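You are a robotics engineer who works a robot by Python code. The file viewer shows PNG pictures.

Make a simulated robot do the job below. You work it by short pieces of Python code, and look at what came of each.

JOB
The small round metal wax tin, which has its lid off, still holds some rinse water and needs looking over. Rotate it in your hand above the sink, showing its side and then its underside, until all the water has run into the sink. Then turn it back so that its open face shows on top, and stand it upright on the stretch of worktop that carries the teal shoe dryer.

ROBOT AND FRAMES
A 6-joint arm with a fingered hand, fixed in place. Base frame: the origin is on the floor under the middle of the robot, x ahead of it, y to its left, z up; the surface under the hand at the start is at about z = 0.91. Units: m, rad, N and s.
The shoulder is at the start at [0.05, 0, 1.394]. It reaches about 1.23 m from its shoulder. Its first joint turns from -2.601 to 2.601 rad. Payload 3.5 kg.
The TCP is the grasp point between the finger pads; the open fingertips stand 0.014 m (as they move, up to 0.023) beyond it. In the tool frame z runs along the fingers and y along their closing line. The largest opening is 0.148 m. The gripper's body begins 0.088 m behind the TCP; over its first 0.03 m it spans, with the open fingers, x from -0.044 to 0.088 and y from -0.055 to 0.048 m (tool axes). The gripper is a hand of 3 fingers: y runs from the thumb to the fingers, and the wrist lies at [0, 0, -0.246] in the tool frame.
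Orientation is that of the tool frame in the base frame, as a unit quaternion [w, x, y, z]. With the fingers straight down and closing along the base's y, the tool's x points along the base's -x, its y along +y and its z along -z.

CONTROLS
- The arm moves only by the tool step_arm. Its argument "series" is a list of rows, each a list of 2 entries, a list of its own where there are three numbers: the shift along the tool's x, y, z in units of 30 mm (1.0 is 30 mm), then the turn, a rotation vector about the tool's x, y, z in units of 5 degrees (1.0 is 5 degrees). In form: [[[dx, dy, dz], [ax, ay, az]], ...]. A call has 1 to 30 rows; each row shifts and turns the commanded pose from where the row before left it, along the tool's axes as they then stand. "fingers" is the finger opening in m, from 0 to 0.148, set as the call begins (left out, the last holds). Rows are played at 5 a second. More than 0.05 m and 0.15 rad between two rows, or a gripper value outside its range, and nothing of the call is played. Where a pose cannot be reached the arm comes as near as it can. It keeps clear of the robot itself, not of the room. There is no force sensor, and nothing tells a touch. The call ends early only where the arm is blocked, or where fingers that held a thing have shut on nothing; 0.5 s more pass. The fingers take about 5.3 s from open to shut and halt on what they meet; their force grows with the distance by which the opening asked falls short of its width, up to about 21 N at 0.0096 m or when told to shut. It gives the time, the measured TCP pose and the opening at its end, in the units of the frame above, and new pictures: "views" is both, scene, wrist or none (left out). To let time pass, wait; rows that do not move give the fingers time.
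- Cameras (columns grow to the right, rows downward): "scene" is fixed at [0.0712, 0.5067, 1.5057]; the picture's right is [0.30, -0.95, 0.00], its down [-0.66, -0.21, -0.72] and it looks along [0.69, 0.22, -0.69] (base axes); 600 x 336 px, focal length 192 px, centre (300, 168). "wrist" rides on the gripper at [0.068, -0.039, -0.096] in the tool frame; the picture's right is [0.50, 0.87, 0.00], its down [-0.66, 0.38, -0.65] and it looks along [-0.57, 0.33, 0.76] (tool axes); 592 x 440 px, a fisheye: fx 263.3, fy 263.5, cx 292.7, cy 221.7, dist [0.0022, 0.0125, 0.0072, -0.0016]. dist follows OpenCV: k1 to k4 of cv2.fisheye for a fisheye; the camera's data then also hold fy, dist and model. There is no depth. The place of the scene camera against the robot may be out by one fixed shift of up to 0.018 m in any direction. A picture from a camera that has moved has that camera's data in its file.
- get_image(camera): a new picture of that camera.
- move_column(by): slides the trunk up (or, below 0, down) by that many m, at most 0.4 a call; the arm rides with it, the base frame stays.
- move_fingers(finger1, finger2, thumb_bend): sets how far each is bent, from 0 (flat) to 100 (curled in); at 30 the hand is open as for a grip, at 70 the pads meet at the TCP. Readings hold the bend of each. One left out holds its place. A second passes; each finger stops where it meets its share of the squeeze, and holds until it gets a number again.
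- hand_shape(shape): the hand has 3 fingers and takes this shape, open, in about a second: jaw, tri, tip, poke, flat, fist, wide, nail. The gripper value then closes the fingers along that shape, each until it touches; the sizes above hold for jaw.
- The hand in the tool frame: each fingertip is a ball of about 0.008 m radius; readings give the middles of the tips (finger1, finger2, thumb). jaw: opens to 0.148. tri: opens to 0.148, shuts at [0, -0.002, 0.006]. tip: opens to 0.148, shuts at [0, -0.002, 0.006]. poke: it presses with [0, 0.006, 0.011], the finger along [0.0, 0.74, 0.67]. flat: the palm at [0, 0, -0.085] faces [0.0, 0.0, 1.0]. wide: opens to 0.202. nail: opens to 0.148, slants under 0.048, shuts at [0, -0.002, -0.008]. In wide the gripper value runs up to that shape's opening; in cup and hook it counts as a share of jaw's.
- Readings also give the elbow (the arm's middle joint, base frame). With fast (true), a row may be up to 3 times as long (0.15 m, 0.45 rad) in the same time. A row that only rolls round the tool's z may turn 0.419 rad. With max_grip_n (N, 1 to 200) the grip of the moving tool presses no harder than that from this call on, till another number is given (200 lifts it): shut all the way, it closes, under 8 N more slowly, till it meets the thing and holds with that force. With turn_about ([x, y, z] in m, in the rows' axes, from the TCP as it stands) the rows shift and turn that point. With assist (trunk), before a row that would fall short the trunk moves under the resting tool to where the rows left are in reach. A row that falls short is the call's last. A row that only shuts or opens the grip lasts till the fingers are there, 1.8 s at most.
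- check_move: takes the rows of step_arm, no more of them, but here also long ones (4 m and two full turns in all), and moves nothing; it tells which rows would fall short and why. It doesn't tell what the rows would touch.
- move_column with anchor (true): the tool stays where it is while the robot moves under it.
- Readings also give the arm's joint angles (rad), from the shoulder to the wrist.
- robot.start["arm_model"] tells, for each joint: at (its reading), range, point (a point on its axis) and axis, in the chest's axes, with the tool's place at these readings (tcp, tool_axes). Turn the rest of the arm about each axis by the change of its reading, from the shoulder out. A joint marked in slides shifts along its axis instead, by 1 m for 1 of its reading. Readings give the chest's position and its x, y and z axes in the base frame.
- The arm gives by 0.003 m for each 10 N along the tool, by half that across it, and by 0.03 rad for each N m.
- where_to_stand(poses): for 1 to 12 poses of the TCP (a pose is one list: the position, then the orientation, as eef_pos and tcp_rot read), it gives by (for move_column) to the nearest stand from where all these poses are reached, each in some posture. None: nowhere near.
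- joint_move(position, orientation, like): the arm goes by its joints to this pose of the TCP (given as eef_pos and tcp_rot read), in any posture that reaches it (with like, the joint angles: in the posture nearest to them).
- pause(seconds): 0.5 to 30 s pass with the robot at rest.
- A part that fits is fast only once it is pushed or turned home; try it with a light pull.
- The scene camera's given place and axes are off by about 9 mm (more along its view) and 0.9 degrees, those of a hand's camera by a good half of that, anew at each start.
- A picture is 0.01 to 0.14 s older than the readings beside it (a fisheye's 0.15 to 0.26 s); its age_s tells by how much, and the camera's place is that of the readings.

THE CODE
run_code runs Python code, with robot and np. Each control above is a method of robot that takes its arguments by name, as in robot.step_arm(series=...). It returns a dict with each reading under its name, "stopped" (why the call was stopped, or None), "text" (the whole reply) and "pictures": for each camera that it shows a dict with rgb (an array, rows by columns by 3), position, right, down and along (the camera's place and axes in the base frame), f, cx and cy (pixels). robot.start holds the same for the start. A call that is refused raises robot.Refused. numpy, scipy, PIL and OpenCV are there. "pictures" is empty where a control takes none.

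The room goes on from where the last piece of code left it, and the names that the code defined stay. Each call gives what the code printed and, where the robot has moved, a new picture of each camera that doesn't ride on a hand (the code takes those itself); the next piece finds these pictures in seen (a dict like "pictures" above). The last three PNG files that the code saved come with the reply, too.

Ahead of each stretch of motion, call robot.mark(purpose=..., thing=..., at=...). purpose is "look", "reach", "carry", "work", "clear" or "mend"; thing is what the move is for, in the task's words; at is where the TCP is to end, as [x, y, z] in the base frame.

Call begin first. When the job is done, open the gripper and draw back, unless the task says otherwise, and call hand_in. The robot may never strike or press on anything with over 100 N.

Request:
begin()

```text
The code runs in /workdir/runs/start0.
t: 0.0
eef_pos: [0.6763, 0.2891, 1.149]
tcp_rot: [0.001, 0.0, 1.0, 0.0]
width: 0.1479
shape: jaw
bend: [30.0, 30.0, 30.0]
fingertips: [[0.0705, 0.041, 0.0064], [-0.0714, 0.0404, 0.0053], [-0.0004, -0.0818, 0.0063]]
joint angles: [-0.433, 0.0, 0.119, 0.131, 0.0, -1.571, -1.138]
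elbow: [0.5853, 0.2484, 1.3953]
trunk travel left (down, up): [-0.909, 0.061]
chest position: [-0.0002, 0.0005, 1.3929]
chest axes: [[1.0, 0.0, 0.0], [0.0, 1.0, -0.0001], [0.0, 0.0001, 1.0]]
at 0 s; pictures: scene
```

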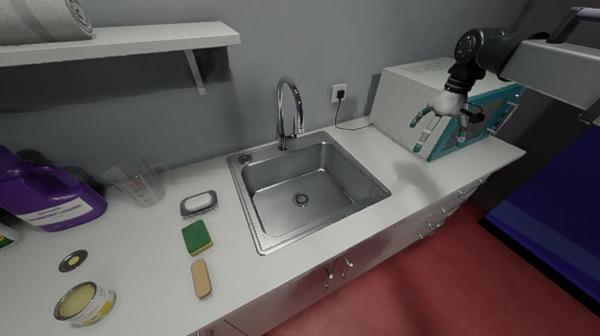

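```python
import numpy as np, cv2
from PIL import Image
print(robot.start.keys())
for k,v in robot.start.items():
    if k not in('pictures',): print(k, v)
s=robot.get_image(camera='scene'); w=robot.get_image(camera='wrist')
print(s.keys())
for r in (s,w):
    for n,p in r['pictures'].items():
        print(n,{k:v for k,v in p.items() if k!='rgb'})
S=s['pictures']['scene']; W=w['pictures']['wrist']
Image.fromarray(S['rgb']).resize((1800,1008),Image.BICUBIC).save('s.png')
Image.fromarray(W['rgb']).resize((1184,880),Image.BICUBIC).save('w.png')
```

```text
dict_keys(['stopped', 'text', 't', 'eef_pos', 'tcp_rot', 'width', 'shape', 'bend', 'fingertips', 'joint angles', 'elbow', 'trunk travel left (down, up)', 'chest position', 'chest axes', 'pictures', 'arm_model'])
stopped None
text t: 0.0
eef_pos: [0.6763, 0.2891, 1.149]
tcp_rot: [0.001, 0.0, 1.0, 0.0]
width: 0.1479
shape: jaw
bend: [30.0, 30.0, 30.0]
fingertips: [[0.0705, 0.041, 0.0064], [-0.0714, 0.0404, 0.0053], [-0.0004, -0.0818, 0.0063]]
joint angles: [-0.433, 0.0, 0.119, 0.131, 0.0, -1.571, -1.138]
elbow: [0.5853, 0.2484, 1.3953]
trunk travel left (down, up): [-0.909, 0.061]
chest position: [-0.0002, 0.0005, 1.3929]
chest axes: [[1.0, 0.0, 0.0], [0.0, 1.0, -0.0001], [0.0, 0.0001, 1.0]]
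t 0.0
eef_pos [0.6763, 0.2891, 1.149]
tcp_rot [0.001, 0.0, 1.0, 0.0]
width 0.1479
shape jaw
bend [30.0, 30.0, 30.0]
fingertips [[0.0705, 0.041, 0.0064], [-0.0714, 0.0404, 0.0053], [-0.0004, -0.0818, 0.0063]]
joint angles [-0.433, 0.0, 0.119, 0.131, 0.0, -1.571, -1.138]
elbow [0.5853, 0.2484, 1.3953]
trunk travel left (down, up) [-0.909, 0.061]
chest position [-0.0002, 0.0005, 1.3929]
chest axes [[1.0, 0.0, 0.0], [0.0, 1.0, -0.0001], [0.0, 0.0001, 1.0]]
arm_model {'at': [-0.43302, 0.0, 0.11833, 0.1316, 0.0, -1.5708, -1.13778], 'range': [[-2.56563, 2.56563], [0.0, 0.0], [0.0, 0.27925], [0.0, 0.27925], [-2.86234, 2.86234], [-2.00713, 2.00713], [-3.00197, 3.00197]], 'point': [[0.05, -0.0001, -0.1099], [0.05, -0.0001, 0.0001], [0.4479, 0.1838, 0.0001], [0.5855, 0.2474, 0.0001], [0.5855, 0.2474, 0.0001], [0.6762, 0.2894, 0.0001], [0.6762, 0.2894, -0.0649]], 'axis': [[0.0, 0.0001, -1.0], [0.0, 0.0, 0.0], [0.9077, 0.4196, 0.0001], [0.9077, 0.4196, 0.0001], [0.9077, 0.4196, 0.0001], [0.4196, -0.9077, 0.0], [0.0, 0.0001, -1.0]], 'slides': [False, False, True, True, False, False, False], 'tcp': [0.6762, 0.2894, -0.2456], 'tool_axes': [[-1.0, 0.0, 0.0], [0.0, 1.0, 0.0001], [0.0, 0.0001, -1.0]]}
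dict_keys(['stopped', 'text', 'taken', 'pictures'])
scene {'position': array([0.0712, 0.5067, 1.5057]), 'right': array([ 0.3033, -0.9529,  0.    ]), 'down': array([-0.659 , -0.2097, -0.7223]), 'along': array([ 0.6883,  0.2191, -0.6915]), 'f': 192.0, 'cx': 300.0, 'cy': 168.0, 'age_s': 0.096}
wrist {'position': array([0.6072, 0.2521, 1.2437]), 'right': array([-0.4992,  0.8664, -0.    ]), 'down': array([0.6553, 0.3776, 0.6542]), 'along': array([ 0.5668,  0.3266, -0.7563]), 'f': 263.3, 'cx': 292.7, 'cy': 221.7, 'fy': 263.5, 'dist': array([ 0.0022,  0.0125,  0.0072, -0.0016]), 'model': 'fisheye', 'age_s': 0.225}
at 0 s; pictures: s.png, w.png
```

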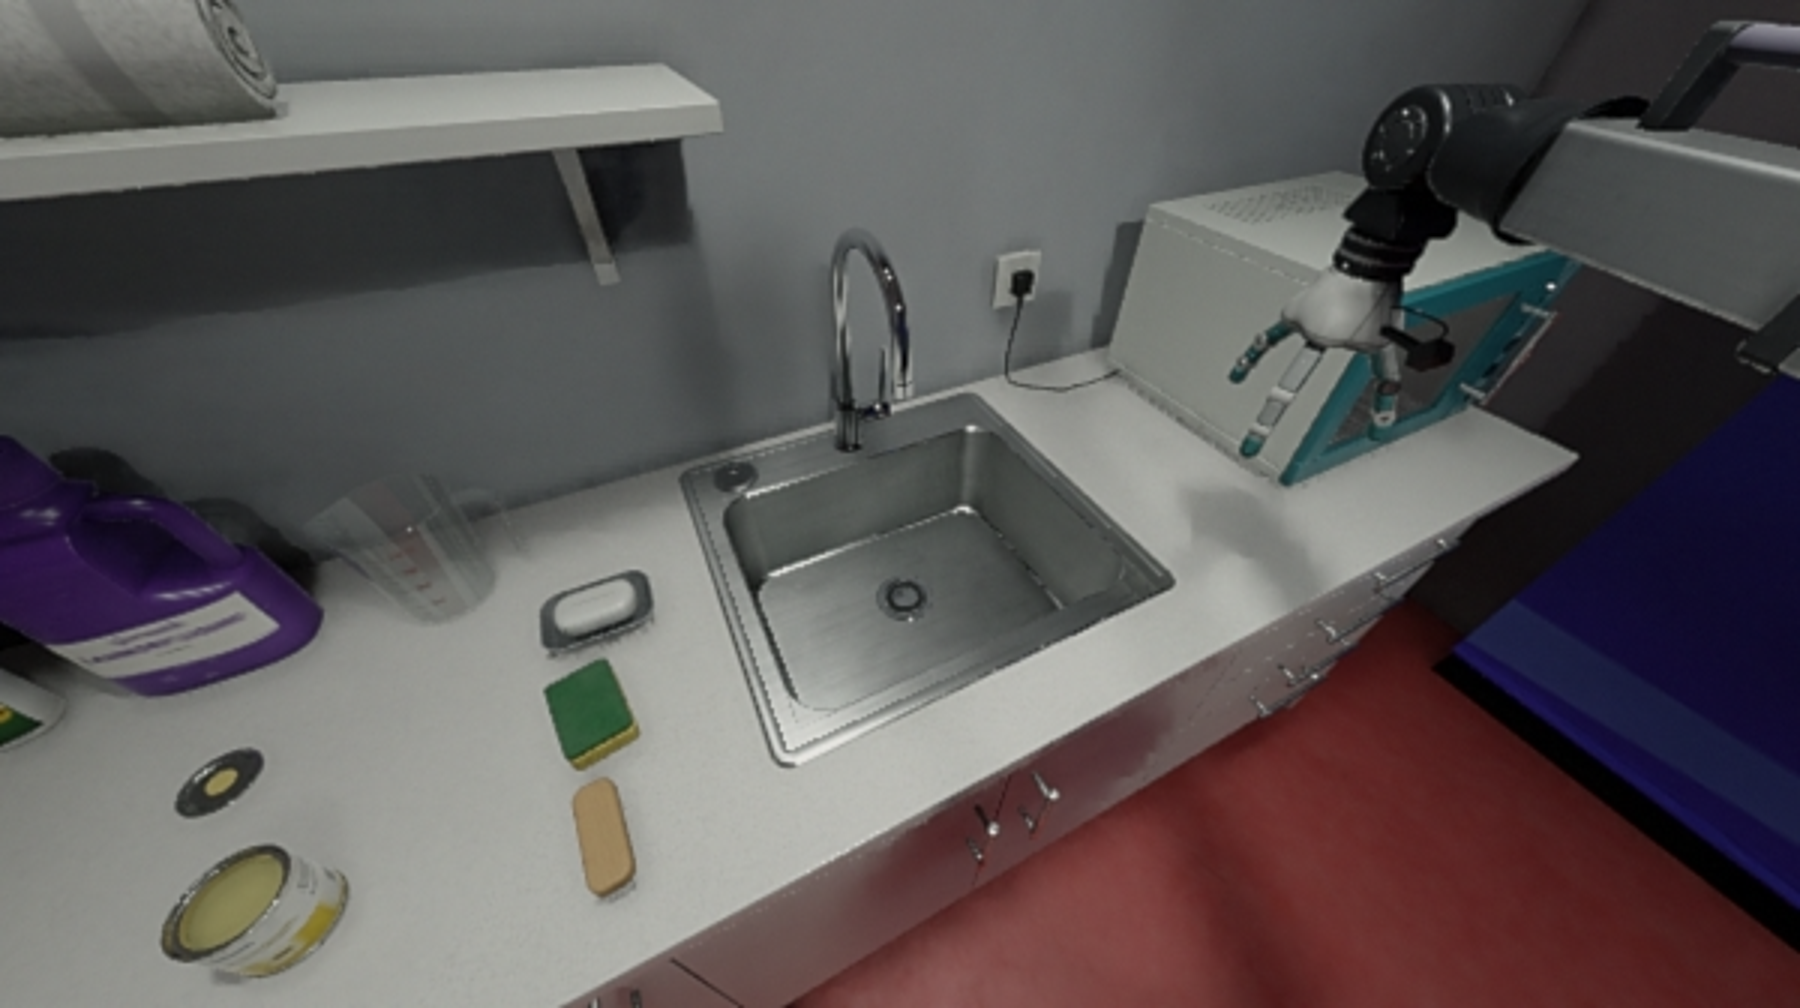

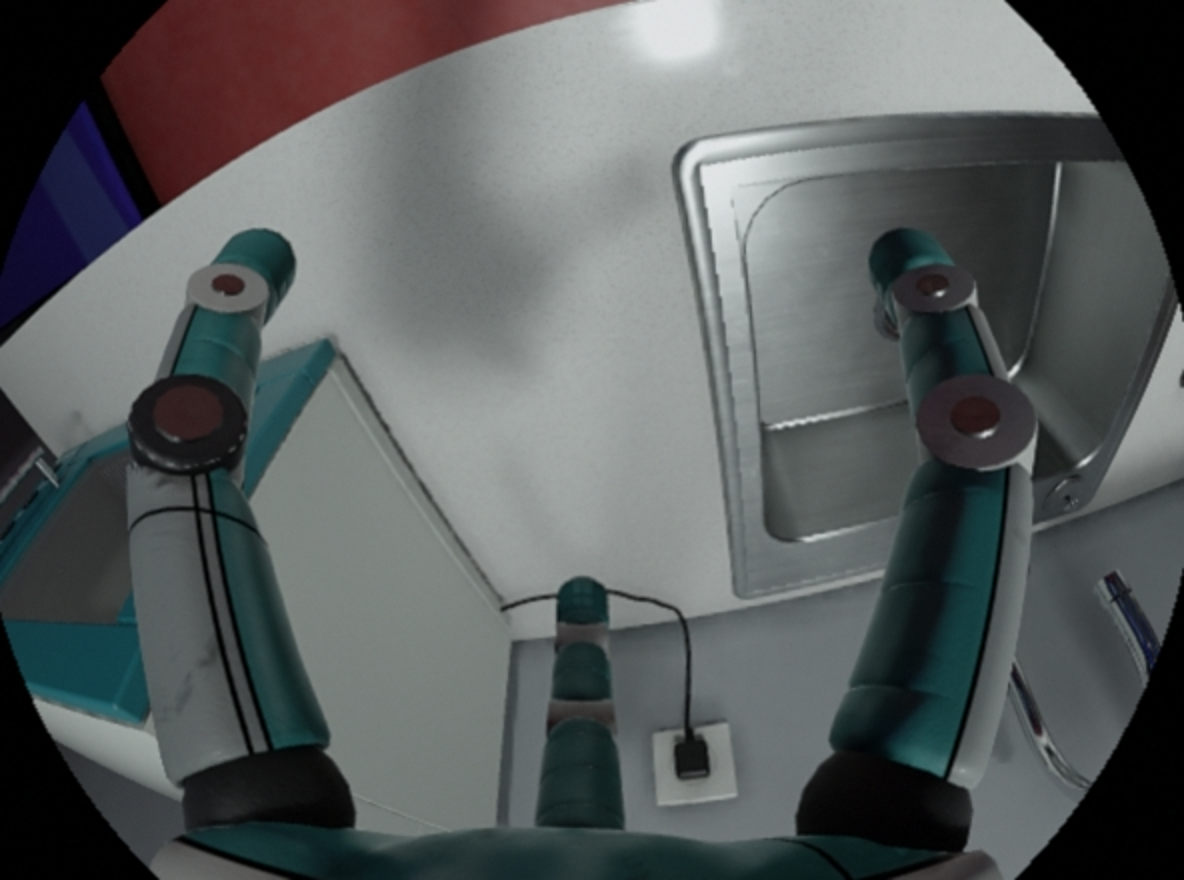

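```python
from scipy.spatial.transform import Rotation as Rot
def ray(P,u,v):
    if P.get('model')=='fisheye':
        K=np.array([[P['f'],0,P['cx']],[0,P['fy'],P['cy']],[0,0,1]])
        x=(u-P['cx'])/P['f']; y=(v-P['cy'])/P['fy']; td=np.hypot(x,y); th=td; k=P['dist']
        for _ in range(30):
            th=td/(1+k[0]*th**2+k[1]*th**4+k[2]*th**6+k[3]*th**8)
        d=np.array([np.sin(th)*x/max(td,1e-9),np.sin(th)*y/max(td,1e-9),np.cos(th)])
    else:
        d=np.array([(u-P['cx'])/P['f'],(v-P['cy'])/P['f'],1.])
    d=d[0]*P['right']+d[1]*P['down']+d[2]*P['along']
    return d/np.linalg.norm(d)
def hit(P,u,v,z=0.91):
    d=ray(P,u,v); o=P['position']; return o+d*(z-o[2])/d[2]
def proj(P,X):
    X=np.atleast_2d(X)-P['position']
    c=np.stack([X@P['right'],X@P['down'],X@P['along']],1)
    if P.get('model')=='fisheye':
        r=np.hypot(c[:,0],c[:,1]); th=np.arctan2(r,c[:,2]); k=P['dist']
        td=th*(1+k[0]*th**2+k[1]*th**4+k[2]*th**6+k[3]*th**8)
        return np.stack([P['cx']+P['f']*td*c[:,0]/r,P['cy']+P['fy']*td*c[:,1]/r],1)
    return np.stack([P['cx']+P['f']*c[:,0]/c[:,2],P['cy']+P['f']*c[:,1]/c[:,2]],1)
def tri(obs):
    A=np.zeros((3,3));b=np.zeros(3)
    for P,u,v in obs:
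        d=ray(P,u,v);M=np.eye(3)-np.outer(d,d);A+=M;b+=M@P['position']
    X=np.linalg.solve(A,b)
    return X,[np.linalg.norm(np.cross(X-P['position'],ray(P,u,v))) for P,u,v in obs]
np.set_printoptions(precision=4,suppress=True)
pts={'sinkFL':(785,768),'sinkFR':(1178,582),'sinkBR':(972,390),'sinkBL':(680,472),'dryerFL':(1285,487),'dryerBL':(1110,362),'edge1':(565,1005),'edge2':(1578,457),'tinbase':(290,920),'lid':(220,782),'brush':(605,845),'sponge':(595,720),'soap':(597,620),'tap':(850,445),'jug':(445,590),'bottle':(240,660)}
for k,(u,v) in pts.items(): print(k,hit(S,u/3,v/3))
print(tri([(S,1178/3,582/3),(W,678/2,148/2)]))
print(tri([(S,972/3,390/3),(W,737/2,598/2)]))
print(tri([(S,1285/3,487/3),(W,330/2,337/2)]))
print(tri([(S,1021/3,282/3),(W,691/2,758/2)]))
print(tri([(S,903/3,397/3),(W,1108/2,580/2)]))
def crop(P,box,k,name):
    Image.fromarray(P['rgb']).crop(box).resize(((box[2]-box[0])*k,(box[3]-box[1])*k),Image.BICUBIC).save(name)
crop(S,(40,240,140,336),10,'c.png')
crop(S,(380,10,540,170),6,'c2.png')
```

```text
sinkFL [0.2609 0.6892 0.91  ]
sinkFR [0.6338 0.3035 0.91  ]
sinkBR [1.0015 0.6604 0.91  ]
sinkBL [0.6282 1.0506 0.91  ]
dryerFL [0.8805 0.1408 0.91  ]
dryerBL [1.1866 0.4178 0.91  ]
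edge1 [0.0435 0.7734 0.91  ]
edge2 [ 1.1062 -0.3271  0.91  ]
tinbase [0.0178 1.0354 0.91  ]
lid [0.0782 1.2185 0.91  ]
brush [0.1472 0.817  0.91  ]
sponge [0.2449 0.906  0.91  ]
soap [0.3531 0.9894 0.91  ]
tap [0.7749 0.8186 0.91  ]
jug [0.3323 1.2076 0.91  ]
bottle [0.1802 1.3489 0.91  ]
(array([0.6179, 0.3157, 0.9317]), [np.float64(0.006347852355153086), np.float64(0.006347852355153172)])
(array([0.9579, 0.6527, 0.9342]), [np.float64(0.0032304440423366024), np.float64(0.0032304440423362828)])
(array([0.8186, 0.1769, 0.9599]), [np.float64(0.007575993894590092), np.float64(0.0075759938945902505)])
(array([1.0099, 0.6005, 1.1135]), [np.float64(0.006225069973205578), np.float64(0.006225069973205619)])
(array([0.6234, 0.6787, 1.1263]), [np.float64(0.0004568145207341139), np.float64(0.00045681452073387913)])
at 0 s; pictures: c.png, c2.png
```

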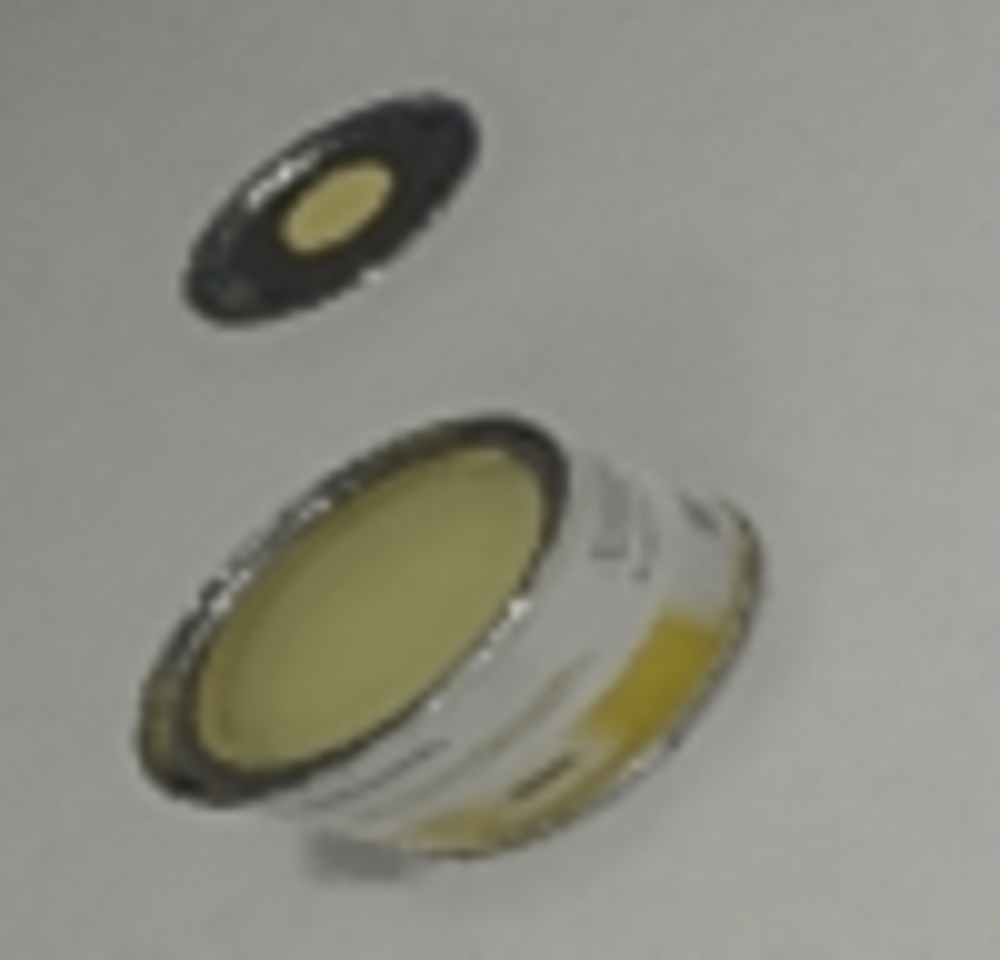

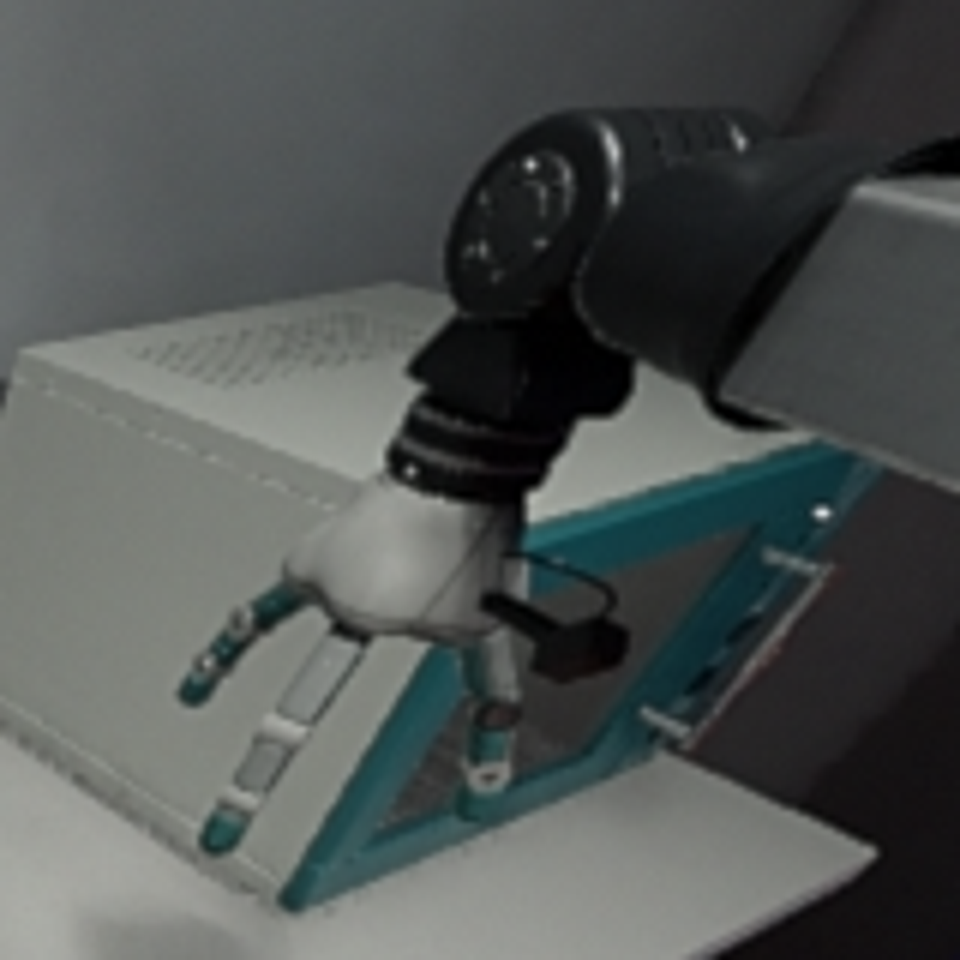

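```python
from scipy.optimize import least_squares
def Rq(q): return Rot.from_quat([q[1],q[2],q[3],q[0]]).as_matrix()
def qR(R):
    q=Rot.from_matrix(R).as_quat(); return [float(q[3]),float(q[0]),float(q[1]),float(q[2])]
st=robot.start
R0=Rq(st['tcp_rot']);p0=np.array(st['eef_pos'])
tips=p0+np.array(st['fingertips'])@R0.T
print((proj(S,tips)-[380,10])*6)
print(proj(W,tips)*2)
top=np.array([(490,413),(545,425),(570,480),(550,560),(505,635),(430,710),(330,775),(230,808),(165,790),(137,735),(155,660),(215,580),(300,502),(400,442)])/10+[40,240]
bot=np.array([(735,500),(765,570),(745,645),(680,740),(590,812),(470,858),(400,848)])/10+[40,240]
for z0 in (0.90,0.91,0.92,0.93):
    def f(x):
        r=[np.linalg.norm(hit(S,u,v,z0+x[3])[:2]-x[:2])-x[2] for u,v in top]
        r+=[np.linalg.norm(hit(S,u,v,z0)[:2]-x[:2])-x[2] for u,v in bot]
        return r
    o=least_squares(f,[0.02,1.03,0.045,0.06]);print(z0,o.x,np.std(o.fun))
lid=np.array([(430,92),(480,140),(440,220),(340,295),(230,325),(183,280),(225,200),(320,125)])/10+[40,240]
o=least_squares(lambda x:[np.linalg.norm(hit(S,u,v,0.913)[:2]-x[:2])-x[2] for u,v in lid],[0.07,1.2,0.04]);print(o.x,o.fun)
```

```text
[[175.7803 842.9975]
 [156.4355 697.3796]
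 [417.1104 806.3327]]
[[889.1005 275.6208]
 [576.6724 601.9579]
 [262.9271 279.0524]]
0.9 [0.018  1.0403 0.0389 0.0706] 0.0006756823683250797
0.91 [0.0189 1.0315 0.0383 0.0695] 0.0006645269717867155
0.92 [0.0198 1.0226 0.0376 0.0683] 0.0006533715752485162
0.93 [0.0207 1.0138 0.037  0.0671] 0.0006422161787103876
[0.079  1.2149 0.0338] [-0.0005 -0.0004  0.0009 -0.0001 -0.0006  0.      0.0004  0.0002]
at 0 s; pictures: none, as the robot has not moved
```

```python
for ser in ([[[0,0,0.5],[0,0,0]]]*12, [[[0,0,-0.5],[0,0,0]]]*10):
    r=robot.check_move(series=ser); print(r)
# finger geometry from the wrist picture
Wt=dict(W); Wt['position']=R0.T@(W['position']-p0)
for k in('right','down','along'): Wt[k]=R0.T@W[k]
print({k:Wt[k] for k in ('position','right','down','along')})
def onplane(u,v,az,off):
    e=np.array([np.cos(az),np.sin(az),0]); n=np.array([-e[1],e[0],0]); o=Wt['position']
    if n@o<0:n=-n
    d=ray(Wt,u/2,v/2); X=o+d*(off-n@o)/(n@d); return X@e,X[2]
for nm,az,L in (('f1',np.radians(30),[(908,266,0),(933,287,.009),(975,418,.011),(885,800,0)]),('th',np.radians(-90),[(257,266,0),(228,286,.009),(188,414,.011),(268,800,0)])):
    print(nm,[np.round(onplane(u,v,az,o),4) for u,v,o in L])
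```

```text
{'stopped': None, 'text': "would fall short: row 1, 2, 3, 4, 5, 6, 7, 8, 9, 10, 11, 12 (row 1: the arm can't take that pose from this posture; short by 0.015 m and 0.0 rad; no clear posture reaches the last pose from here; with assist the robot looks for a place from which the rows are in reach)\nfingertips at the last pose, as now bent (base frame): [[0.605, 0.33, 0.962], [0.747, 0.33, 0.962], [0.676, 0.207, 0.962]]", 'would fall short': "row 1, 2, 3, 4, 5, 6, 7, 8, 9, 10, 11, 12 (row 1: the arm can't take that pose from this posture; short by 0.015 m and 0.0 rad; no clear posture reaches the last pose from here; with assist the robot looks for a place from which the rows are in reach)", 'fingertips at the last pose, as now bent (base frame)': [[0.605, 0.33, 0.962], [0.747, 0.33, 0.962], [0.676, 0.207, 0.962]], 'pictures': {}}
{'stopped': None, 'text': "would fall short: row 1, 2, 3, 4, 5, 6, 7, 8, 9, 10 (row 1: the arm can't take that pose from this posture; short by 0.015 m and 0.0 rad; no clear posture reaches the last pose from here; with assist the robot looks for a place from which the rows are in reach)\nfingertips at the last pose, as now bent (base frame): [[0.605, 0.33, 1.292], [0.747, 0.33, 1.292], [0.676, 0.207, 1.292]]", 'would fall short': "row 1, 2, 3, 4, 5, 6, 7, 8, 9, 10 (row 1: the arm can't take that pose from this posture; short by 0.015 m and 0.0 rad; no clear posture reaches the last pose from here; with assist the robot looks for a place from which the rows are in reach)", 'fingertips at the last pose, as now bent (base frame)': [[0.605, 0.33, 1.292], [0.747, 0.33, 1.292], [0.676, 0.207, 1.292]], 'pictures': {}}
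{'position': array([ 0.0689, -0.037 , -0.0948]), 'right': array([ 0.4992,  0.8664, -0.001 ]), 'down': array([-0.6566,  0.3776, -0.6529]), 'along': array([-0.5653,  0.3266,  0.7574])}
f1 [array([0.0869, 0.0066]), array([ 0.0807, -0.0168]), array([ 0.0684, -0.0498]), array([ 0.0408, -0.088 ])]
th [array([0.0856, 0.0097]), array([ 0.08  , -0.0141]), array([ 0.0668, -0.0476]), array([ 0.0387, -0.0883])]
at 0 s; pictures: scene
```

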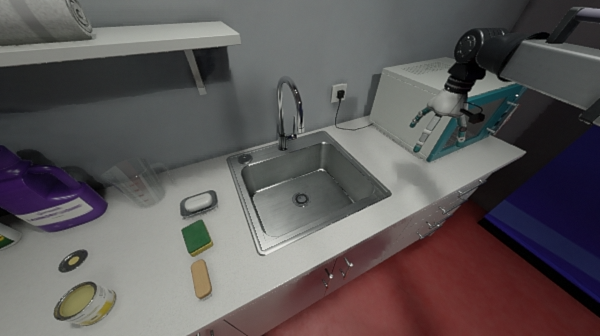

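```python
def Rx(a): return Rot.from_rotvec([a,0,0]).as_matrix()
def Ry(a): return Rot.from_rotvec([0,a,0]).as_matrix()
def Rz(a): return Rot.from_rotvec([0,0,a]).as_matrix()
D=np.radians
LW=0.2456
def fkR(psi,q5,q6,q7): return Rz(psi)@Rx(q5)@Ry(-q6)@Ry(np.pi/2)@Rz(q7+np.pi/2)
print(fkR(0.43302,0,-1.5708,-1.13778))
def fk(q,zc):
    psi,rho,q5,q6,q7=q; R=fkR(psi,q5,q6,q7)
    return np.array([0.05+rho*np.cos(psi),rho*np.sin(psi),zc])+LW*R[:,2],R
def ik(p,R,prev):
    w=p-LW*R[:,2]; psi=np.arctan2(w[1],w[0]-0.05); rho=np.hypot(w[1],w[0]-0.05)
    z=Rz(-psi)@R[:,2]; best=None
    for sg in(-1,1):
        q6=sg*np.arccos(np.clip(z[0],-1,1)); q5=np.arctan2(-z[1]*sg,z[2]*sg)
        M=fkR(psi,q5,q6,0).T@R; q7=np.arctan2(M[1,0],M[0,0])
        q=np.array([psi,rho,q5,q6,q7]); c=np.abs(q-prev)[2:].sum()
        if best is None or c<best[0]: best=(c,q)
    return best[1],w[2]
def state(r):
    j=r['joint angles']; return np.array(r['eef_pos']),Rq(r['tcp_rot']),np.array([-j[0],0.44+j[2]+j[3],j[4],j[5],j[6]])
def rows(poses):
    out=[]
    for (pa,Ra),(pb,Rb) in zip(poses[:-1],poses[1:]):
        out.append([(Ra.T@(pb-pa)/0.03).tolist(),(Rot.from_matrix(Ra.T@Rb).as_rotvec()/D(5)).tolist()])
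    return out
def rowmax(rw): return max(np.linalg.norm(a)*0.03 for a,b in rw),max(np.linalg.norm(b)*D(5) for a,b in rw)
def prof(n,ramp=0.25):
    t=(np.arange(n)+.5)/n; v=np.minimum(1,np.minimum(t,1-t)/ramp); v=np.sin(v*np.pi/2)
    return np.r_[0,np.cumsum(v)/v.sum()]
# scene camera: shift fit from the fingertips
obs0=np.array([(218,835),(193,690),(472,805)])/6+[380,10]
def adj(P,x):
    Q=dict(P); Q['position']=P['position']+x[:3]; M=Rot.from_rotvec(x[3:6]).as_matrix()
    for k in('right','down','along'): Q[k]=M@P[k]
    return Q
o=least_squares(lambda x:np.r_[(proj(adj(S,x),tips)-obs0).ravel()/0.8,x[:3]/0.012,x[3:]/D(0.6)],np.zeros(6)); print(o.x[:3],np.degrees(o.x[3:]),o.fun[:6])
xs=o.x; S1=adj(S,xs)
e1=hit(S1,565/3,1005/3);e2=hit(S1,1578/3,457/3); es=(e2-e1)/np.linalg.norm(e2-e1); en=np.array([-es[1],es[0],0]); print(es,en)
def sn(p): return np.array([p@es,p@en,p[2]])
pts.update({'bowlFL':(800,722),'bowlFR':(1148,578),'bowlBR':(980,420),'bowlBL':(718,500)})
for k,(u,v) in pts.items(): print(k,hit(S1,u/3,v/3),sn(hit(S1,u/3,v/3)))
for a,b in (((1178,582),(678,148)),((972,390),(737,598)),((1285,487),(330,337)),((1021,282),(691,758)),((903,397),(1108,580))):
    X,e=tri([(S1,a[0]/3,a[1]/3),(W,b[0]/2,b[1]/2)]);print(X,sn(X),e[0])
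def f(x,z0=0.91):
    return [np.linalg.norm(hit(S1,u,v,z0+x[3])[:2]-x[:2])-x[2] for u,v in top]+[np.linalg.norm(hit(S1,u,v,z0)[:2]-x[:2])-x[2] for u,v in bot]
print(least_squares(f,[0.02,1.03,0.045,0.06]).x)
```

```text
[[-1. -0. -0.]
 [-0.  1. -0.]
 [ 0. -0. -1.]]
[ 0.0062  0.0092 -0.0107] [0.1894 0.0643 0.4772] [ 0.2499  0.7274  0.4913 -0.0055 -0.8087 -0.7197]
[ 0.7    -0.7142  0.    ] [0.7142 0.7    0.    ]
sinkFL [0.2617 0.6987 0.91  ] [-0.3158  0.6759  0.91  ]
sinkFR [0.6296 0.3233 0.91  ] [0.2098 0.676  0.91  ]
sinkBR [0.9881 0.6762 0.91  ] [0.2088 1.179  0.91  ]
sinkBL [0.6203 1.0575 0.91  ] [-0.3211  1.1832  0.91  ]
dryerFL [0.8716 0.1664 0.91  ] [0.4912 0.7389 0.91  ]
dryerBL [1.1699 0.4399 0.91  ] [0.5047 1.1434 0.91  ]
edge1 [0.0473 0.7799 0.91  ] [-0.5239  0.5797  0.91  ]
edge2 [ 1.0932 -0.2872  0.91  ] [0.9703 0.5797 0.91  ]
tinbase [0.0197 1.0382 0.91  ] [-0.7276  0.7408  0.91  ]
lid [0.0777 1.2196 0.91  ] [-0.8166  0.9092  0.91  ]
brush [0.1489 0.8237 0.91  ] [-0.484   0.6829  0.91  ]
sponge [0.2443 0.9121 0.91  ] [-0.4804  0.8129  0.91  ]
soap [0.3501 0.9951 0.91  ] [-0.4656  0.9466  0.91  ]
tap [0.7655 0.83   0.91  ] [-0.0569  1.1276  0.91  ]
jug [0.3282 1.2106 0.91  ] [-0.6348  1.0818  0.91  ]
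bottle [0.1773 1.3494 0.91  ] [-0.8396  1.0712  0.91  ]
bowlFL [0.3095 0.7049 0.91  ] [-0.2868  0.7144  0.91  ]
bowlFR [0.6246 0.36   0.91  ] [0.1801 0.6981 0.91  ]
bowlBR [0.8998 0.6417 0.91  ] [0.1716 1.0918 0.91  ]
bowlBL [0.5825 0.9673 0.91  ] [-0.283   1.0931  0.91  ]
[0.6223 0.3252 0.9172] [0.2033 0.672  0.9172] 0.0007461915243341072
[0.9758 0.6738 0.9161] [0.2018 1.1685 0.9161] 0.0016045297861558832
[0.8507 0.1749 0.925 ] [0.4706 0.7299 0.925 ] 0.0006788350004152036
[1.0295 0.6198 1.1015] [0.278  1.1691 1.1015] 0.0011190169259473158
[0.623  0.6923 1.1209] [-0.0584  0.9295  1.1209] 0.0013658152630960164
[0.0209 1.0342 0.0378 0.0682]
at 0 s; pictures: none, as the robot has not moved
```

```python
tin=np.array([0.021,1.034])
def show(r):
    print(r['text'])
robot.mark(purpose='reach',thing='wax tin',at=[0.058,1.03,0.951])
r=robot.hand_shape(shape='wide'); show(r)
r=robot.move_fingers(finger1=64,finger2=64); show(r)
```

```text
t: 0.9
eef_pos: [0.6763, 0.2891, 1.149]
tcp_rot: [0.001, 0.0, 1.0, 0.0]
width: 0.2021
shape: wide
bend: [5.0, 5.0, 0.0]
fingertips: [[0.0953, 0.0553, -0.0106], [-0.0947, 0.0549, -0.0111], [0.0002, -0.1091, -0.0133]]
joint angles: [-0.433, 0.0, 0.119, 0.131, 0.0, -1.571, -1.138]
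elbow: [0.5869, 0.2485, 1.394]
trunk travel left (down, up): [-0.909, 0.061]
chest position: [-0.0002, 0.0005, 1.3929]
chest axes: [[1.0, 0.0, 0.0], [0.0, 1.0, -0.0001], [0.0, 0.0001, 1.0]]
t: 2.2
eef_pos: [0.6763, 0.2891, 1.149]
tcp_rot: [0.001, 0.0, 1.0, 0.0]
width: 0.137
shape: fingers
bend: [40.0, 40.0, 0.0]
fingertips: [[0.0542, 0.0304, 0.0114], [-0.0538, 0.0308, 0.0102], [0.0002, -0.1091, -0.0133]]
joint angles: [-0.433, 0.0, 0.119, 0.131, 0.0, -1.571, -1.138]
elbow: [0.5813, 0.247, 1.3946]
trunk travel left (down, up): [-0.909, 0.061]
chest position: [-0.0002, 0.0005, 1.3929]
chest axes: [[1.0, 0.0, 0.0], [0.0, 1.0, -0.0001], [0.0, 0.0001, 1.0]]
at 2 s; pictures: scene
```

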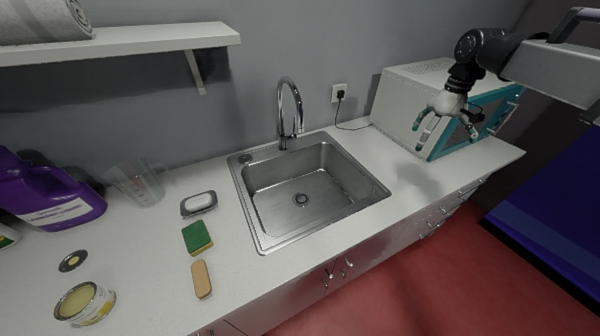

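```python
def Rside(h,a): # heading h, pitched down by a, camera on top
    return fkR(h,0,-a,np.pi/2)
TIN_T=np.array([0,-0.040,0.005])
def grasp_q(tin,a,back=0.0,off=TIN_T):
    def f(x):
        p,R=fk([x[0],x[1],0,-a,np.pi/2],1.0); return (p+R@off)[:2]-tin
    x=least_squares(f,[1.55,0.8]).x
    return np.array([x[0],x[1]-back,0,-a,np.pi/2])
qg=grasp_q(tin,D(26)); qpre=grasp_q(tin,D(18),0.105); print(qg,qpre)
p,R,q=state(r); zw=(p-LW*R[:,2])[2]; q,_=ik(p,R,q); print(q,zw)
spout=np.array([0.623,0.692])
s_=prof(26); path=[]
for t in s_:
    qq=q+(qpre-q)*t; qq[1]-=0.12*np.sin(np.pi*t)
    path.append(fk(qq,zw))
for P_,R_ in path[::2]: print(P_,sn(P_),np.linalg.norm(P_[:2]-spout).round(3))
rw=rows(path); print(rowmax(rw)); print(robot.check_move(series=rw)['text'])
```

```text
[ 1.5602  0.8084  0.     -0.4538  1.5708] [ 1.5602  0.6903  0.     -0.3142  1.5708]
[ 0.4328  0.6894 -0.0008 -1.569  -1.138 ] 1.3945995088004912
[0.6763 0.2891 1.149 ] [0.2669 0.6854 1.149 ] 0.406
[0.6675 0.3041 1.1491] [0.25   0.6896 1.1491] 0.39
[0.6414 0.3444 1.1504] [0.203  0.6992 1.1504] 0.348
[0.6019 0.3987 1.1547] [0.1365 0.7089 1.1547] 0.294
[0.5571 0.4552 1.1626] [0.0648 0.7165 1.1626] 0.246
[0.5109 0.5116 1.1737] [-0.0077  0.723   1.1737] 0.212
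[0.4631 0.5697 1.1879] [-0.0827  0.7295  1.1879] 0.201
[0.4123 0.6305 1.2049] [-0.1617  0.7358  1.2049] 0.22
[0.3563 0.6941 1.2245] [-0.2463  0.7404  1.2245] 0.267
[0.293  0.7593 1.2466] [-0.3372  0.7407  1.2466] 0.337
[0.2201 0.8232 1.2706] [-0.4339  0.7335  1.2706] 0.424
[0.143  0.8782 1.2945] [-0.5271  0.7169  1.2945] 0.515
[0.0827 0.9127 1.3122] [-0.5939  0.6979  1.3122] 0.584
[0.0598 0.9238 1.3187] [-0.6179  0.6894  1.3187] 0.609
(np.float64(0.05070873553826639), np.float64(0.12375973641441579))
every row is in reach
fingertips at the last pose, as now bent (base frame): [[0.091, 0.951, 1.366], [0.091, 0.917, 1.264], [-0.049, 0.913, 1.323]]
at 2 s; pictures: scene
```

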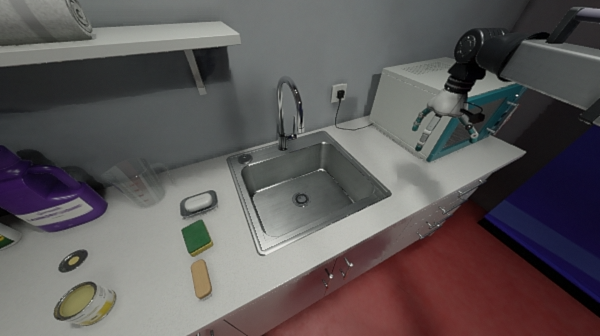

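```python
q=np.array([0.43302,0.68993,0,-1.5708,-1.13778]); zw=1.3929
path=[]
for t in prof(28):
    qq=q+(qpre-q)*t; qq[1]-=0.12*np.sin(np.pi*t)
    path.append(fk(qq,zw))
rw=rows(path); print(rowmax(rw))
r=robot.step_arm(series=rw); show(r); print(path[-1][0],qR(path[-1][1]))
qc=qpre.copy()
def pics(tag=''):
    s=robot.get_image(camera='scene')['pictures']['scene']; w=robot.get_image(camera='wrist')['pictures']['wrist']
    Image.fromarray(s['rgb']).resize((1800,1008),Image.BICUBIC).save('s.png')
    Image.fromarray(w['rgb']).resize((1184,880),Image.BICUBIC).save('w.png')
    return s,w
Sa,Wa=pics(); ra=r
```

```text
(np.float64(0.04739706547649618), np.float64(0.11536121805258626))
t: 8.1
eef_pos: [0.0585, 0.9251, 1.3173]
tcp_rot: [-0.411, 0.578, 0.567, 0.418]
width: 0.1065
shape: fingers
bend: [64.0, 64.0, 0.0]
fingertips: [[0.0171, 0.0086, 0.006], [-0.0168, 0.0103, 0.0062], [0.0002, -0.1091, -0.0133]]
joint angles: [-1.562, 0.0, 0.12, 0.131, -0.014, -0.318, 1.588]
elbow: [0.0529, 0.5888, 1.3927]
joints allow a turn about the tool's z of: [1.396, -4.538]
trunk travel left (down, up): [-0.909, 0.061]
chest position: [-0.0003, 0.0007, 1.3932]
chest axes: [[1.0, 0.0, 0.0001], [0.0, 1.0, -0.0002], [-0.0001, 0.0002, 1.0]]
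[0.0598 0.9238 1.317 ] [-0.4134099138105383, 0.5750966835958702, 0.569009931112371, 0.41783219834724283]
at 8 s; pictures: scene, s.png, w.png
```

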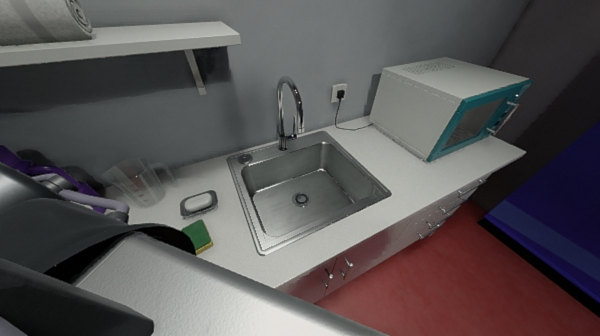

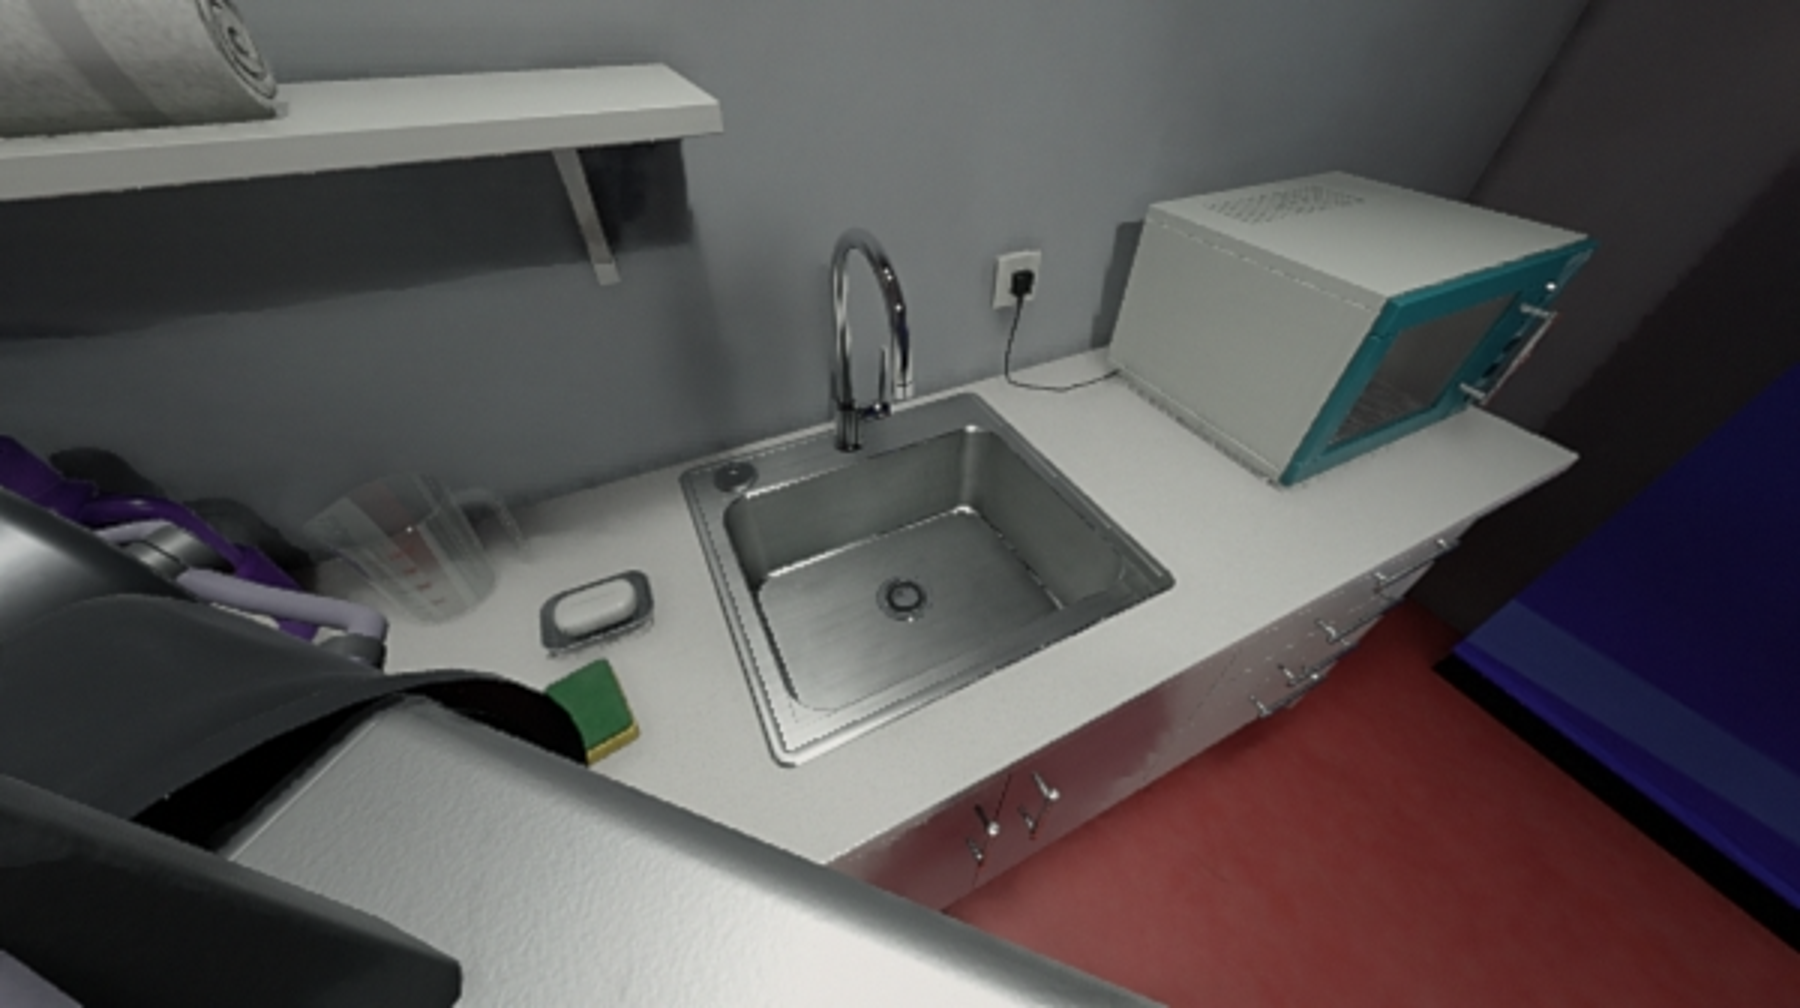

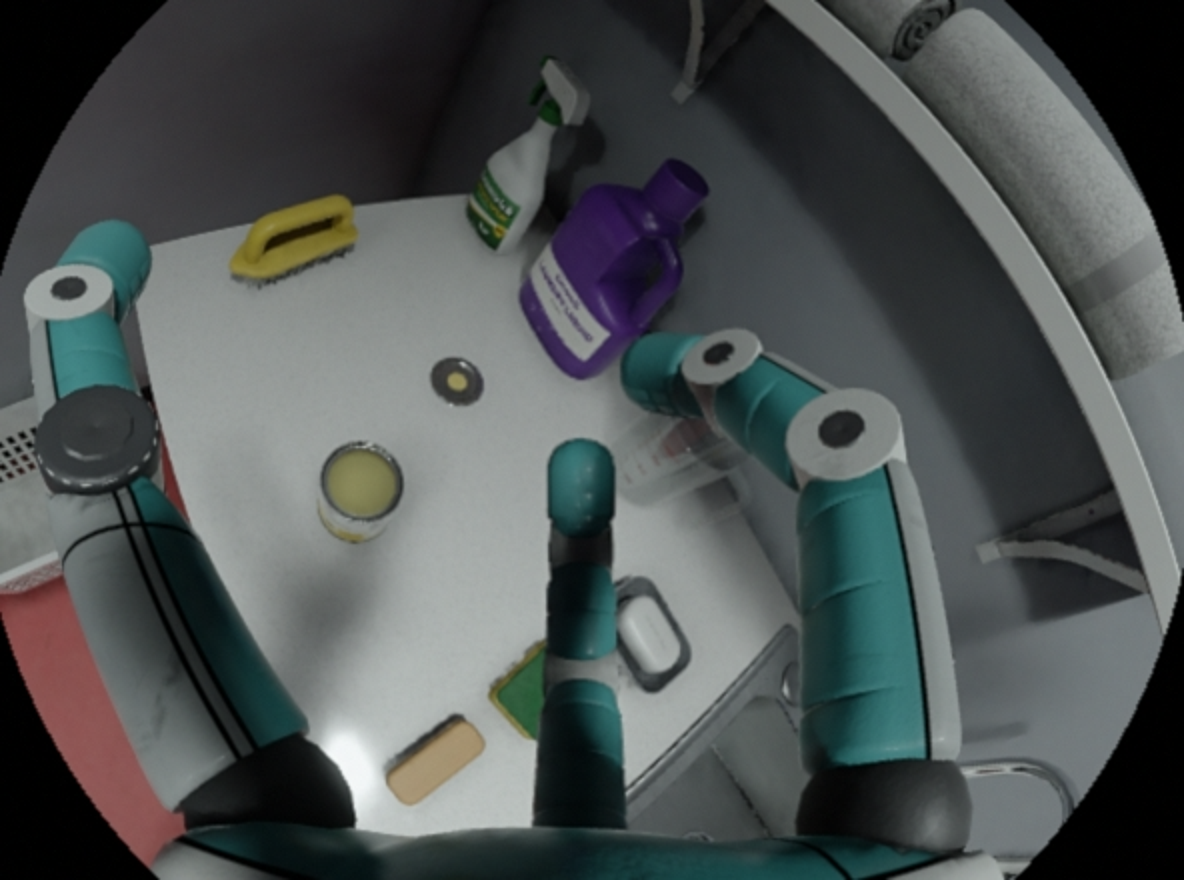

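```python
crop(Wa,(150,210,214,280),14,'c.png')
print(tri([(S1,73.7,260.8),(Wa,457/2,382/2)]))
print(tri([(S1,75.5,301),(Wa,362/2,482/2)]))
print('brush',tri([(S1,603/3,836/3),(Wa,436/2,762/2)]))
def circ(c,rad,z,n=60):
    a=np.linspace(0,2*np.pi,n); return np.c_[c[0]+rad*np.cos(a),c[1]+rad*np.sin(a),np.full(n,z)]
def overlay(P,curves,box,k,name):
    im=np.array(Image.fromarray(P['rgb']).crop(box).resize(((box[2]-box[0])*k,(box[3]-box[1])*k),Image.BICUBIC))
    for C in curves:
        for u,v in (proj(P,C)-box[:2])*k:
            if np.isfinite(u): cv2.circle(im,(int(u),int(v)),2,(255,0,0),-1)
    Image.fromarray(im).save(name)
overlay(Wa,[circ(tin,.0378,.91),circ(tin,.0378,.978)],(150,210,214,280),14,'c2.png')
print({k:v for k,v in Wa.items() if k!='rgb'})
```

```text
(array([0.0696, 1.2174, 0.9078]), [np.float64(0.008456855029806233), np.float64(0.008456855029806325)])
(array([0.0124, 1.0278, 0.9833]), [np.float64(0.007279650203447084), np.float64(0.007279650203447132)])
brush (array([0.1446, 0.8175, 0.9297]), [np.float64(0.007397615360619436), np.float64(0.007397615360619484)])
{'position': array([0.0191, 0.856 , 1.412 ]), 'right': array([0.8698, 0.1443, 0.4718]), 'down': array([ 0.3653, -0.831 , -0.4194]), 'along': array([ 0.3316,  0.5371, -0.7756]), 'f': 263.3, 'cx': 292.7, 'cy': 221.7, 'fy': 263.5, 'dist': array([ 0.0022,  0.0125,  0.0072, -0.0016]), 'model': 'fisheye', 'age_s': 0.222}
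at 8 s; pictures: c.png, c2.png
```

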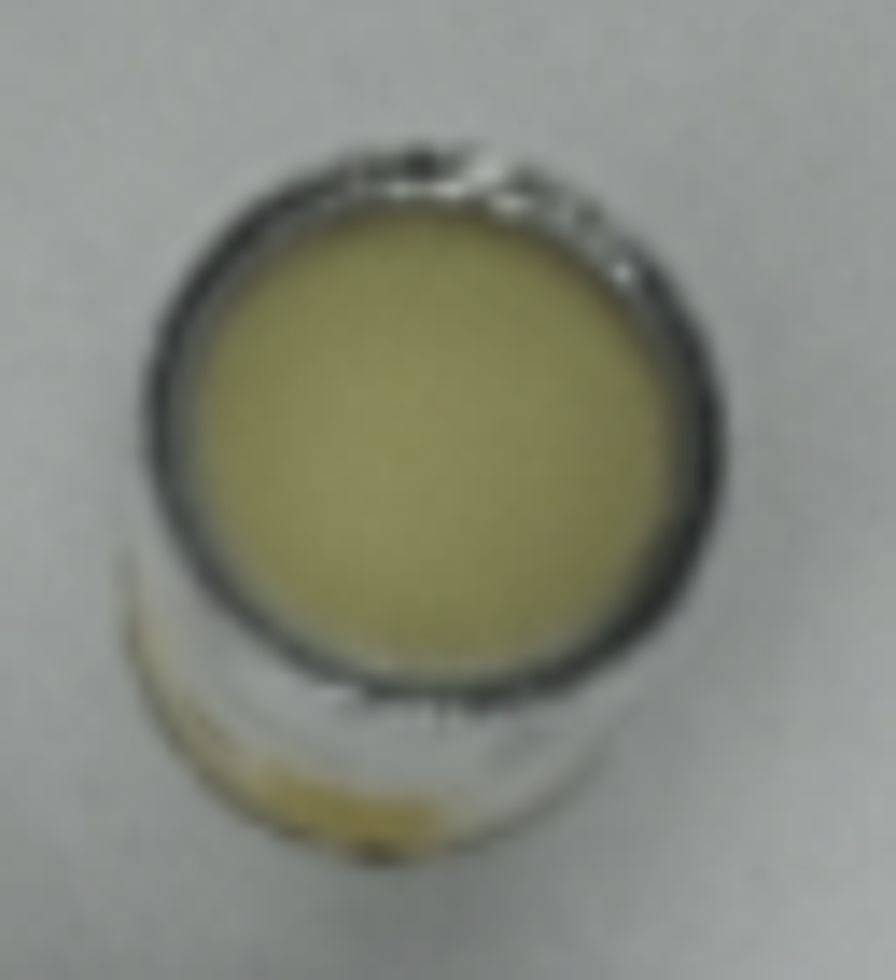

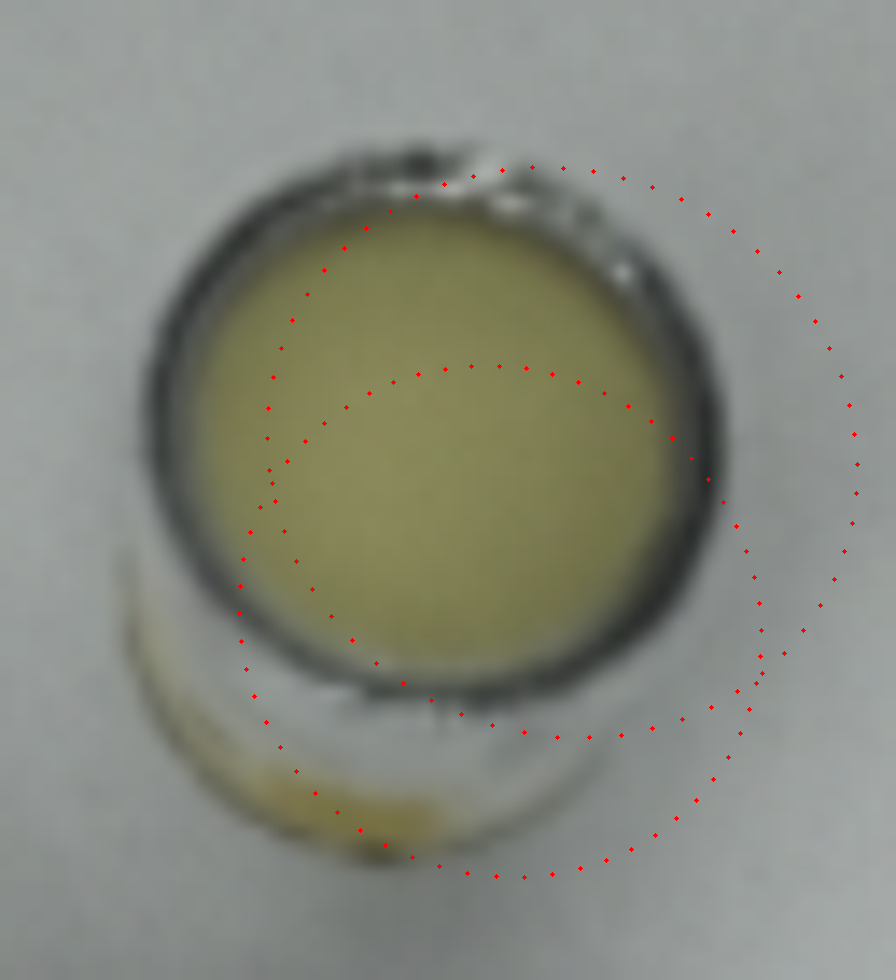

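```python
robot.mark(purpose='reach',thing='wax tin',at=[0.046,1.028,0.951])
r=robot.move_column(by=-0.334); show(r)
Sb,Wb=pics(); rb=r
```

```text
t: 12.4
eef_pos: [0.0602, 0.9247, 0.9841]
tcp_rot: [-0.412, 0.577, 0.569, 0.417]
width: 0.1065
shape: fingers
bend: [64.0, 64.0, 0.0]
fingertips: [[0.0171, 0.0086, 0.006], [-0.0168, 0.0103, 0.0062], [0.0002, -0.1091, -0.0133]]
joint angles: [-1.56, 0.0, 0.12, 0.131, -0.009, -0.316, 1.581]
elbow: [0.0559, 0.5912, 1.0609]
trunk travel left (down, up): [-0.575, 0.395]
chest position: [0.0003, 0.0003, 1.0601]
chest axes: [[1.0, 0.0, 0.0], [0.0, 1.0, -0.0001], [0.0, 0.0001, 1.0]]
at 12 s; pictures: scene, s.png, w.png
```

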